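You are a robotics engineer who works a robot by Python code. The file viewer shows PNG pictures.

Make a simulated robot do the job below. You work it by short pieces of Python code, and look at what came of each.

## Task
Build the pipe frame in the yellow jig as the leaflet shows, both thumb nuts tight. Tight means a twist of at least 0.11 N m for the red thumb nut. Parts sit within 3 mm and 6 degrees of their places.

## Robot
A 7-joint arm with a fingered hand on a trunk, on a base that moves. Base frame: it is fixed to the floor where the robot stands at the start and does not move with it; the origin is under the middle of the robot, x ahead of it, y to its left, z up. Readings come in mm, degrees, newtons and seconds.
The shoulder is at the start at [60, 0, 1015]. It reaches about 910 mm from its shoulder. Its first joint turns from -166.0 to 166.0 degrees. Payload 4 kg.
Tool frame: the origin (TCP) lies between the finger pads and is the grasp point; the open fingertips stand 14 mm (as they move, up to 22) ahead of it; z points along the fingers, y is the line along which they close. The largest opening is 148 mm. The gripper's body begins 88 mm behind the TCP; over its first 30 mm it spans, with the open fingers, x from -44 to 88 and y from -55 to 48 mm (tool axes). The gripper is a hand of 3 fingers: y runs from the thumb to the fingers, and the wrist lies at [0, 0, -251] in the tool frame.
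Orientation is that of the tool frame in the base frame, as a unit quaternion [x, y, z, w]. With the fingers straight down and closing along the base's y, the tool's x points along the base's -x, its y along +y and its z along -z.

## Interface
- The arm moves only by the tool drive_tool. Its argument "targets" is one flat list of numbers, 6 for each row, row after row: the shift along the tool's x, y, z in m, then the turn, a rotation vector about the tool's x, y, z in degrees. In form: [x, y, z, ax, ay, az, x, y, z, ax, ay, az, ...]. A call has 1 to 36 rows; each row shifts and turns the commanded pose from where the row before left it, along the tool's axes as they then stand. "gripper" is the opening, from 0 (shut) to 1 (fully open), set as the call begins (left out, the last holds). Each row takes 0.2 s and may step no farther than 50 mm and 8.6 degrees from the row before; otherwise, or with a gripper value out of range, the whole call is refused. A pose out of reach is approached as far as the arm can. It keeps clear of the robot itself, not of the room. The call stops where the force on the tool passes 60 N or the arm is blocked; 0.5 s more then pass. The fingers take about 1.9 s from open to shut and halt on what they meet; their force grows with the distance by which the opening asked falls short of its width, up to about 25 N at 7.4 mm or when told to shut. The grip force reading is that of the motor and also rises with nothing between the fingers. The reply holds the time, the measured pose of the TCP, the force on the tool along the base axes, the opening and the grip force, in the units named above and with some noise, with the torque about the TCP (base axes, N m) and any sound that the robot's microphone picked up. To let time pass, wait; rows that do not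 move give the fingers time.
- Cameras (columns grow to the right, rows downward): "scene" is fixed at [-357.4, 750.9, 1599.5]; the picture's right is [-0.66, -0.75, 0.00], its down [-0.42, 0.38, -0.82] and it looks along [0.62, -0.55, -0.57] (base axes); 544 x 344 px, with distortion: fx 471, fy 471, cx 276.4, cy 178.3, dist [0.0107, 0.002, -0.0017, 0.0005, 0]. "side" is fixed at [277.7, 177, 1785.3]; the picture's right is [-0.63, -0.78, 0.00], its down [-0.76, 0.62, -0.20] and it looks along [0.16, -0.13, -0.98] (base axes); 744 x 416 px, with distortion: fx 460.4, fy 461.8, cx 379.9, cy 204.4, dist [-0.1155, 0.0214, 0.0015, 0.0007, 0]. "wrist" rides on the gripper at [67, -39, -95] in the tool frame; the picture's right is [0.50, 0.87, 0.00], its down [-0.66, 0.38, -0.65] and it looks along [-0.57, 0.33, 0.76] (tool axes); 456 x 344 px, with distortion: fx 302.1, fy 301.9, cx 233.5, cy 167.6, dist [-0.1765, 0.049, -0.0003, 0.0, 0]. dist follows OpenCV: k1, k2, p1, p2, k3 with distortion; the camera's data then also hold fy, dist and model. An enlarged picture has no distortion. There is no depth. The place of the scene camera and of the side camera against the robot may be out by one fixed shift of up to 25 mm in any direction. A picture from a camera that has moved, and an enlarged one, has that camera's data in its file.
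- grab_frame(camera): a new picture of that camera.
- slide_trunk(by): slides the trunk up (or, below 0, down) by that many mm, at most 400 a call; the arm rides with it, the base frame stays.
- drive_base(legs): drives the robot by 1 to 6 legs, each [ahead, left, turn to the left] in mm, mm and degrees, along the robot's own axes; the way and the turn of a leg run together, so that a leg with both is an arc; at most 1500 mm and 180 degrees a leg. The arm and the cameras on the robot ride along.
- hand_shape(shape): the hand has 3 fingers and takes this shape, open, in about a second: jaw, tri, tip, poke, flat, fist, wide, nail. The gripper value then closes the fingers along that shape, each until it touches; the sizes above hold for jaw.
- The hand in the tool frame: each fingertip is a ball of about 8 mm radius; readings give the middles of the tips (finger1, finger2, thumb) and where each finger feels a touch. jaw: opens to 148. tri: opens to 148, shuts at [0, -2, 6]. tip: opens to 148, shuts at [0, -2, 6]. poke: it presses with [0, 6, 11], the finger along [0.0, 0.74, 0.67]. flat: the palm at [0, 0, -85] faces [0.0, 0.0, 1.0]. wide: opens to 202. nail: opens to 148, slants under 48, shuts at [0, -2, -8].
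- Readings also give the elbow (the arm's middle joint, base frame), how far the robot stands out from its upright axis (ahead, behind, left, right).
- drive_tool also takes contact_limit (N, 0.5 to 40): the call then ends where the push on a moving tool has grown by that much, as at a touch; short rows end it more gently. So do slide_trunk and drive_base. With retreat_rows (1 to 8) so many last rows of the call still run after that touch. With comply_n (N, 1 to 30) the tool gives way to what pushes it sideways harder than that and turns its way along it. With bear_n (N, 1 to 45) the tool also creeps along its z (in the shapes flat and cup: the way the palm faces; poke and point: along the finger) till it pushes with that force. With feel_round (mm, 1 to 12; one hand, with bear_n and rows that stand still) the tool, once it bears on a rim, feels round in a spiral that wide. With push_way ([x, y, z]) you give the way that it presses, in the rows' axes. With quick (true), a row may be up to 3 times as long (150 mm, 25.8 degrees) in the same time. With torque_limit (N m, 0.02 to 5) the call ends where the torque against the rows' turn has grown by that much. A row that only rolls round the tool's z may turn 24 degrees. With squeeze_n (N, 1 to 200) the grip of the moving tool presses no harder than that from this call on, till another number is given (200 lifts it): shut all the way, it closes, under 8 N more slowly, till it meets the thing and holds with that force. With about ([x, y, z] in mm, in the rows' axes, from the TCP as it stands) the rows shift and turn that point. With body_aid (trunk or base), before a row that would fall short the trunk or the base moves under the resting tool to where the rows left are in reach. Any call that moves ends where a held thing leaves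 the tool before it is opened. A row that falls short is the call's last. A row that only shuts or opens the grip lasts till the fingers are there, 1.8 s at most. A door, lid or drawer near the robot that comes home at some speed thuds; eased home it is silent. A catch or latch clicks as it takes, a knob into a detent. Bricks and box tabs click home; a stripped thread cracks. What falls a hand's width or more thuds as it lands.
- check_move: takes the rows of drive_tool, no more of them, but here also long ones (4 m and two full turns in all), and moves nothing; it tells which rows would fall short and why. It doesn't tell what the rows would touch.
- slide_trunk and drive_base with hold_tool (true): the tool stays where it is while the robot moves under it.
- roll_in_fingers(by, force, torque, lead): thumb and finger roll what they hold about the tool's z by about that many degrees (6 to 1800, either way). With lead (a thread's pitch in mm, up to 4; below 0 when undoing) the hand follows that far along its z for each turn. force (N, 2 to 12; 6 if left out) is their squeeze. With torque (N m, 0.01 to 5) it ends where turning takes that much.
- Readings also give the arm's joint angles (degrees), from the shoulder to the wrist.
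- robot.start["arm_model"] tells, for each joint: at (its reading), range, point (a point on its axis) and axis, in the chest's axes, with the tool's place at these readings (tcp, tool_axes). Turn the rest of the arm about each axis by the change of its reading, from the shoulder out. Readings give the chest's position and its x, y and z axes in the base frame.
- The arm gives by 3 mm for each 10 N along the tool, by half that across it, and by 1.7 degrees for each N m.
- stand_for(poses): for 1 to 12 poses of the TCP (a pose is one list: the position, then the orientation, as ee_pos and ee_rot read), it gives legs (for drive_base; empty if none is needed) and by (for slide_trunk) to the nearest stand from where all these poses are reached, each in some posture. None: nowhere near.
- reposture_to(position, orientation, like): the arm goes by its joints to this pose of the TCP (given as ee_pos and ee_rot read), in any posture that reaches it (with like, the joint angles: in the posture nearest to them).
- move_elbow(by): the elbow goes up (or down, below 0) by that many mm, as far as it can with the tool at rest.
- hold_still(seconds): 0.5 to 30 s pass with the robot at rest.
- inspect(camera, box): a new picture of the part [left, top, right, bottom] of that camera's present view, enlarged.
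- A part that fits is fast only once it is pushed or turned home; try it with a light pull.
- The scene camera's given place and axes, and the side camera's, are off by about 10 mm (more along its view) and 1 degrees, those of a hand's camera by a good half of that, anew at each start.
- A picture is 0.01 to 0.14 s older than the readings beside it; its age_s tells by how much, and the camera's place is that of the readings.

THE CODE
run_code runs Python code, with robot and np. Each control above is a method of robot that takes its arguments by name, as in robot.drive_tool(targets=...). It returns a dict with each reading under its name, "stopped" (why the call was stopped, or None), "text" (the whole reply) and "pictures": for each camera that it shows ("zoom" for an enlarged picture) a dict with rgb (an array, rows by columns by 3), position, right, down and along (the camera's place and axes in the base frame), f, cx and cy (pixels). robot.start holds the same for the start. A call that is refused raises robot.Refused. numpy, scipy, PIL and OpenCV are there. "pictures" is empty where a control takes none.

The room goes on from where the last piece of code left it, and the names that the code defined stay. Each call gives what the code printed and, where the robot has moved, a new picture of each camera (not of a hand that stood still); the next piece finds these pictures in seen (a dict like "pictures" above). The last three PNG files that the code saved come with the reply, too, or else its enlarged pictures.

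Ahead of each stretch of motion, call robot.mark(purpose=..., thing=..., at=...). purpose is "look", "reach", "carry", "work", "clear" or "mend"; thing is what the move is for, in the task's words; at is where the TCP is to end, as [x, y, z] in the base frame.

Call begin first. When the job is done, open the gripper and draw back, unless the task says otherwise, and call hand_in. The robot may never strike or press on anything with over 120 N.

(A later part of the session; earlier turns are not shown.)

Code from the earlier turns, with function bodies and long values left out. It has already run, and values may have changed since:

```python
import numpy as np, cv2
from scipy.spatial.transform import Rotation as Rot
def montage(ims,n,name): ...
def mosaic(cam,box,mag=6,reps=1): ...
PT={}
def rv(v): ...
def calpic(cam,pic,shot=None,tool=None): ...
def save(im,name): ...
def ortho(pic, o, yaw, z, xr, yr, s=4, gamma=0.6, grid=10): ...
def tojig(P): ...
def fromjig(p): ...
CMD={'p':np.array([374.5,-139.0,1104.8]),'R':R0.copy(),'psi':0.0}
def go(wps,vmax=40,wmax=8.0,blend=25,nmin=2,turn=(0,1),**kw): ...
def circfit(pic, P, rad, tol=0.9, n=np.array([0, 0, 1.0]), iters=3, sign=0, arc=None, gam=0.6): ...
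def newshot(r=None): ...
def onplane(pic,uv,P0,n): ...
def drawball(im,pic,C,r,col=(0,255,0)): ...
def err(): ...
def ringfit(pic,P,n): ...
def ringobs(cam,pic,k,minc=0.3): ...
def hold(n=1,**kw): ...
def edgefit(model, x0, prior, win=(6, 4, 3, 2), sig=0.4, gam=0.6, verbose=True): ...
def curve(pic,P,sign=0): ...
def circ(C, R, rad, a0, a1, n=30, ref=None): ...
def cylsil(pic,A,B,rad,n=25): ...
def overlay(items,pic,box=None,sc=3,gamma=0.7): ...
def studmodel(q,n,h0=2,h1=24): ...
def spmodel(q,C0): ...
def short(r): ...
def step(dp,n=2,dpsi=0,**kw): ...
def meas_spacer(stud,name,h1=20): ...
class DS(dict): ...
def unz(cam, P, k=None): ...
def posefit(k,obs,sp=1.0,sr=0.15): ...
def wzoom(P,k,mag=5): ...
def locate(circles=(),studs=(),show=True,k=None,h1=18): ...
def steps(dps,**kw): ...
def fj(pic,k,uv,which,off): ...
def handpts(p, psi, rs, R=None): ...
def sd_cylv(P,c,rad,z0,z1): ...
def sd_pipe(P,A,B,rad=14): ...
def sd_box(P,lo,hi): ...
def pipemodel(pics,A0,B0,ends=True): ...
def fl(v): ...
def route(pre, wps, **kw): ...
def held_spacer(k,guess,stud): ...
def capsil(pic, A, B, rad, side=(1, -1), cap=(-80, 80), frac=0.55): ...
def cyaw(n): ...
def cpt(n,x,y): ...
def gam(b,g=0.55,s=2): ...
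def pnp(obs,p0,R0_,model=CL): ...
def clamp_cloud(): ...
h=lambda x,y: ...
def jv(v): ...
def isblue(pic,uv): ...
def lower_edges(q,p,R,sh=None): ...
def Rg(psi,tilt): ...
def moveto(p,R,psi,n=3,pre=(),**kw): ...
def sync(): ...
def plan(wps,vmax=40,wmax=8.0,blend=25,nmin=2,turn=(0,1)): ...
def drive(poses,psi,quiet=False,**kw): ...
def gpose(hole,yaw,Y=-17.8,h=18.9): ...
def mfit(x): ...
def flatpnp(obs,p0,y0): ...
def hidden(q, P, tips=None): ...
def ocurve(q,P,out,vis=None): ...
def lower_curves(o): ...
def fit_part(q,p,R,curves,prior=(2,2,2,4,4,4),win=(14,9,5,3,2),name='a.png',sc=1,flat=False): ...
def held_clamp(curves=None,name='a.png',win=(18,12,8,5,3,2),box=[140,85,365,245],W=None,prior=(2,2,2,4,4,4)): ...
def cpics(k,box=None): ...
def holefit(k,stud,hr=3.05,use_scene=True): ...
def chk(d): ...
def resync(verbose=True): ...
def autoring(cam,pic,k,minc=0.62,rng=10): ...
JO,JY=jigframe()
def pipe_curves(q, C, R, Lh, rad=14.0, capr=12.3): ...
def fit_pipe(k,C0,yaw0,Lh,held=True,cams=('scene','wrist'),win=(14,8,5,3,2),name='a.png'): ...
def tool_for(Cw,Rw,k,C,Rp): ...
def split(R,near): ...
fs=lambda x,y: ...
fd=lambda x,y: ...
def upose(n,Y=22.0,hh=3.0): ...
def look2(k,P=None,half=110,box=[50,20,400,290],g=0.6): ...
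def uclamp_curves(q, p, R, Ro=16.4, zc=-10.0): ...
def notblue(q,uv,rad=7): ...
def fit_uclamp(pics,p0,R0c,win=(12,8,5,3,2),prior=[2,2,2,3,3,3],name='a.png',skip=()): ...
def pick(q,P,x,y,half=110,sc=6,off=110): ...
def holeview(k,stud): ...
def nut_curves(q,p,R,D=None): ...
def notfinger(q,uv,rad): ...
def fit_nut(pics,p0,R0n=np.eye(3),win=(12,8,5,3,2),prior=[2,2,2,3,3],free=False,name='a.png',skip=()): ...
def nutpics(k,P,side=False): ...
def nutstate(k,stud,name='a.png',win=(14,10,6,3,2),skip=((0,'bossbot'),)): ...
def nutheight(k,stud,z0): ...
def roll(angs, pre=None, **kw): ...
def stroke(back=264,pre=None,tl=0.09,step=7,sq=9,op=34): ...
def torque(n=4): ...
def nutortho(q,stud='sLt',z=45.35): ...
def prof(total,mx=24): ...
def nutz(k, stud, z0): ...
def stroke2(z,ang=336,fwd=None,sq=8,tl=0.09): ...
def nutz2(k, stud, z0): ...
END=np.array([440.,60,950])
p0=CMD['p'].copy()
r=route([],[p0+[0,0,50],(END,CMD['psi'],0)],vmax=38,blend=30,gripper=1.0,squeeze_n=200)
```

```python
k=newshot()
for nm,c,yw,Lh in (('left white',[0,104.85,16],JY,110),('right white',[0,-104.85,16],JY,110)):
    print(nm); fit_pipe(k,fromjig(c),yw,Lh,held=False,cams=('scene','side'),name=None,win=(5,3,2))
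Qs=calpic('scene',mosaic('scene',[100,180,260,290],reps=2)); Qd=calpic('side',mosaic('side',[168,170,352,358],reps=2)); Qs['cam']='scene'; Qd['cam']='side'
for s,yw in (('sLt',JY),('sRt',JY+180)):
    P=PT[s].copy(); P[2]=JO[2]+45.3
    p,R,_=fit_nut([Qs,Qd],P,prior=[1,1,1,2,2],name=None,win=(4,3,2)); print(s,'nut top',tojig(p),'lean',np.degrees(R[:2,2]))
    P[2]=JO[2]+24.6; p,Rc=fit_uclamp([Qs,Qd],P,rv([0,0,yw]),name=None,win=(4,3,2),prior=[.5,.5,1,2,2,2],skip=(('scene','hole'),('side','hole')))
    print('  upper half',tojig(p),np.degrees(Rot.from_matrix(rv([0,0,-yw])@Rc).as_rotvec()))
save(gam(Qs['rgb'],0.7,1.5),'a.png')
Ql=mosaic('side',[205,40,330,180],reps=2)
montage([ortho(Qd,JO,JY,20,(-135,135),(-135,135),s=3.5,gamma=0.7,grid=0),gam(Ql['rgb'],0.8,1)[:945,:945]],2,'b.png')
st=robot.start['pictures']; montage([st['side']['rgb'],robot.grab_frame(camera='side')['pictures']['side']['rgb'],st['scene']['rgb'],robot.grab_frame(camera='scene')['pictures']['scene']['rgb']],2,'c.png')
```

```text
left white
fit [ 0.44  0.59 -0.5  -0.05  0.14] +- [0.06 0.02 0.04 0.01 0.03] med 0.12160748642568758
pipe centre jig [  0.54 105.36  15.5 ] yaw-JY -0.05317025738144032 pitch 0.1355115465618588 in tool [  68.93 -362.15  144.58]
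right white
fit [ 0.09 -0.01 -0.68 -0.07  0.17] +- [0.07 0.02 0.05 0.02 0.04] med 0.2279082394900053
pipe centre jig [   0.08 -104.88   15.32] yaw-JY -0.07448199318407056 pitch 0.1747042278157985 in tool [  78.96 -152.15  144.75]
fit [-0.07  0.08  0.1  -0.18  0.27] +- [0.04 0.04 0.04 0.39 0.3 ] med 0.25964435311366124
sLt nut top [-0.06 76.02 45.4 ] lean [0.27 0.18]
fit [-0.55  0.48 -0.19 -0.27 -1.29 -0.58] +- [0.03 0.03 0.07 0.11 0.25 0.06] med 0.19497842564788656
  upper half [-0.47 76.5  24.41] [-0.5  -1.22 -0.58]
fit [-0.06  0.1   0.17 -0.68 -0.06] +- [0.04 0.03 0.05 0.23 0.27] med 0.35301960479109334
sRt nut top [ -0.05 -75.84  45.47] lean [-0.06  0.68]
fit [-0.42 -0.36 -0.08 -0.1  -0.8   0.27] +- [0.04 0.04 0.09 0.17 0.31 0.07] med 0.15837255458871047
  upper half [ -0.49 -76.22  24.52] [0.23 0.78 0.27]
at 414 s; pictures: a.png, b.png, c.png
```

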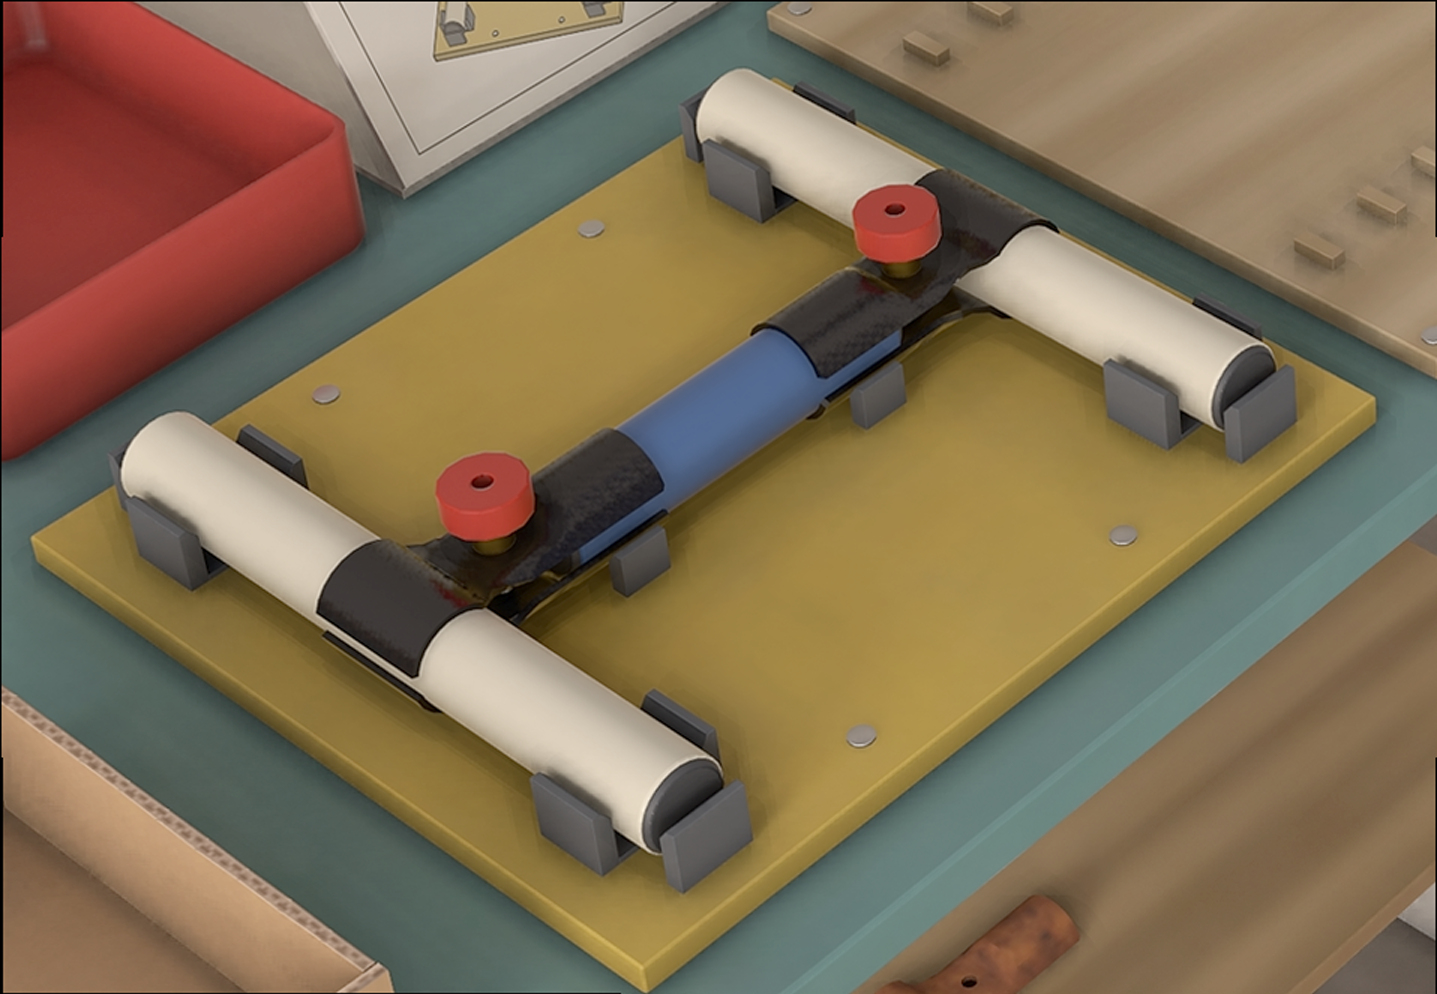

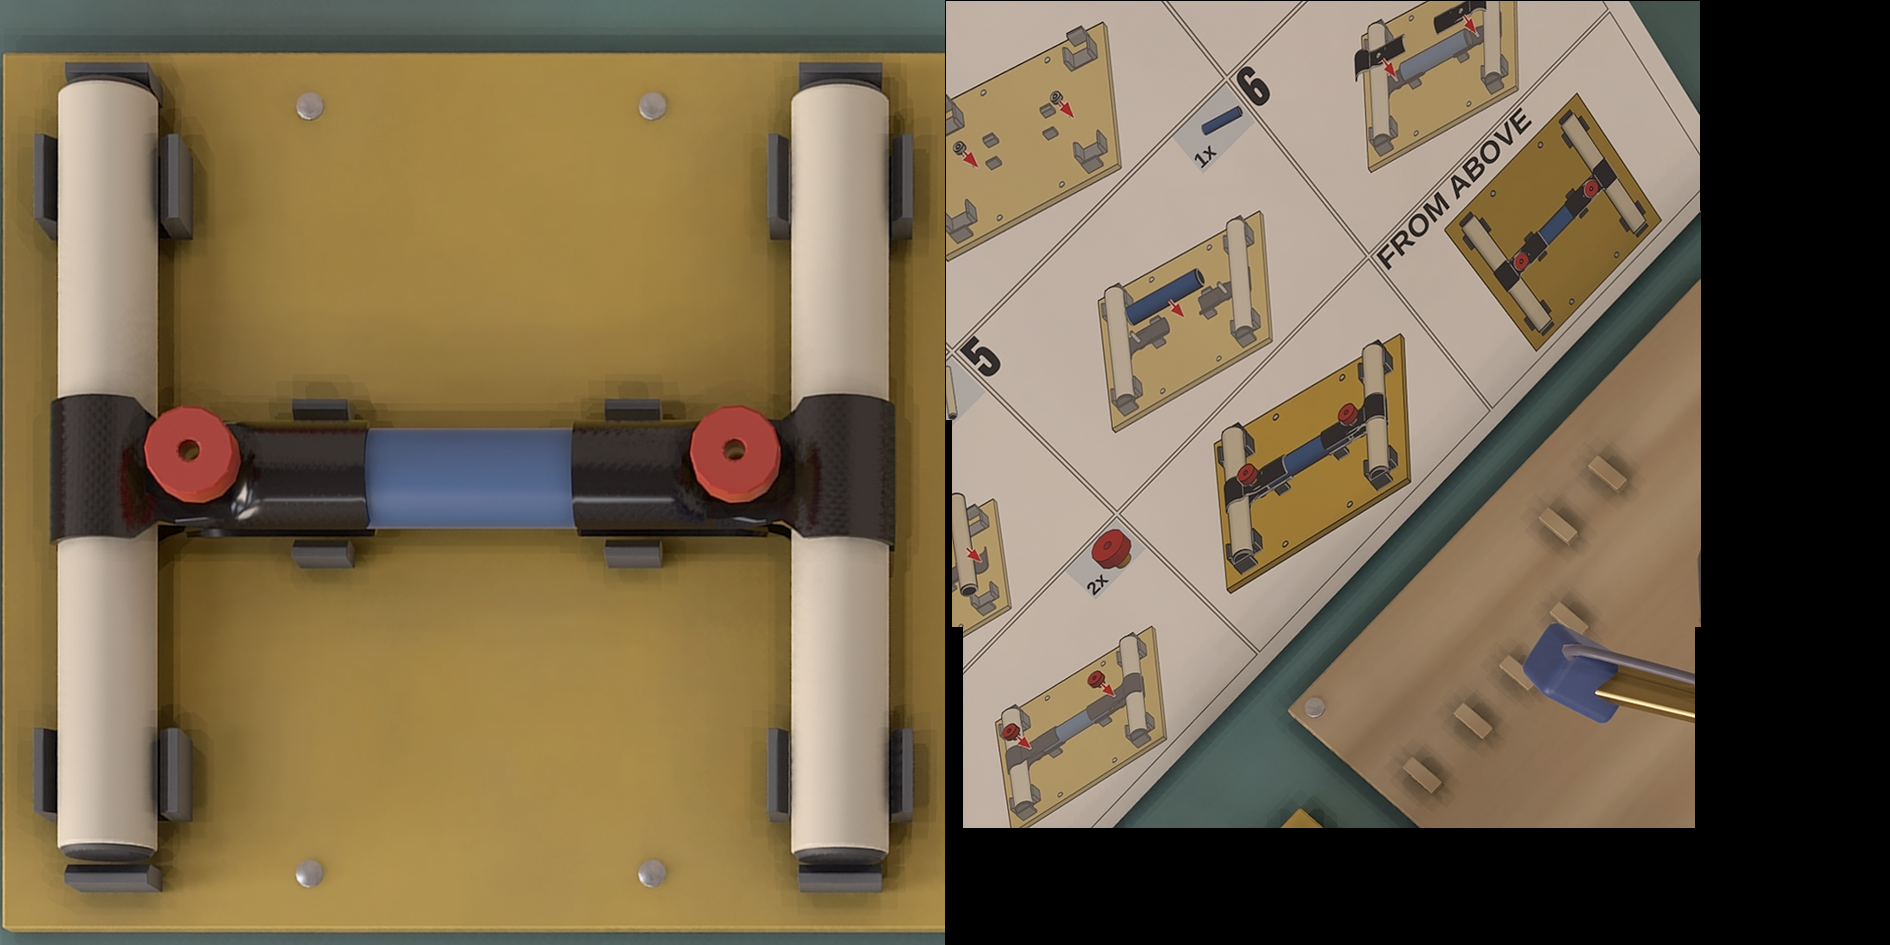

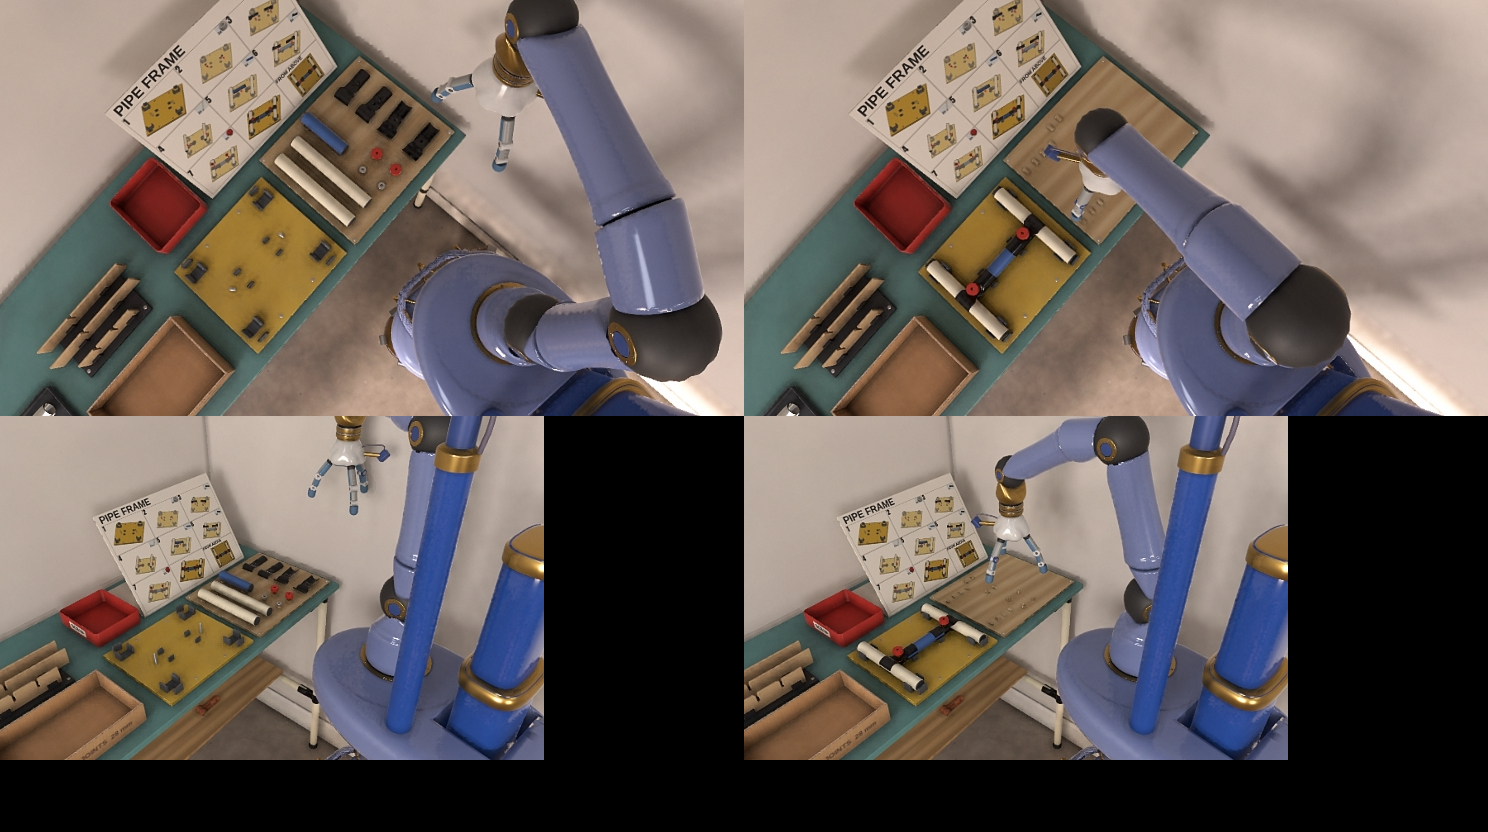

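Request:
hand_in()

```text
Handed in.
```

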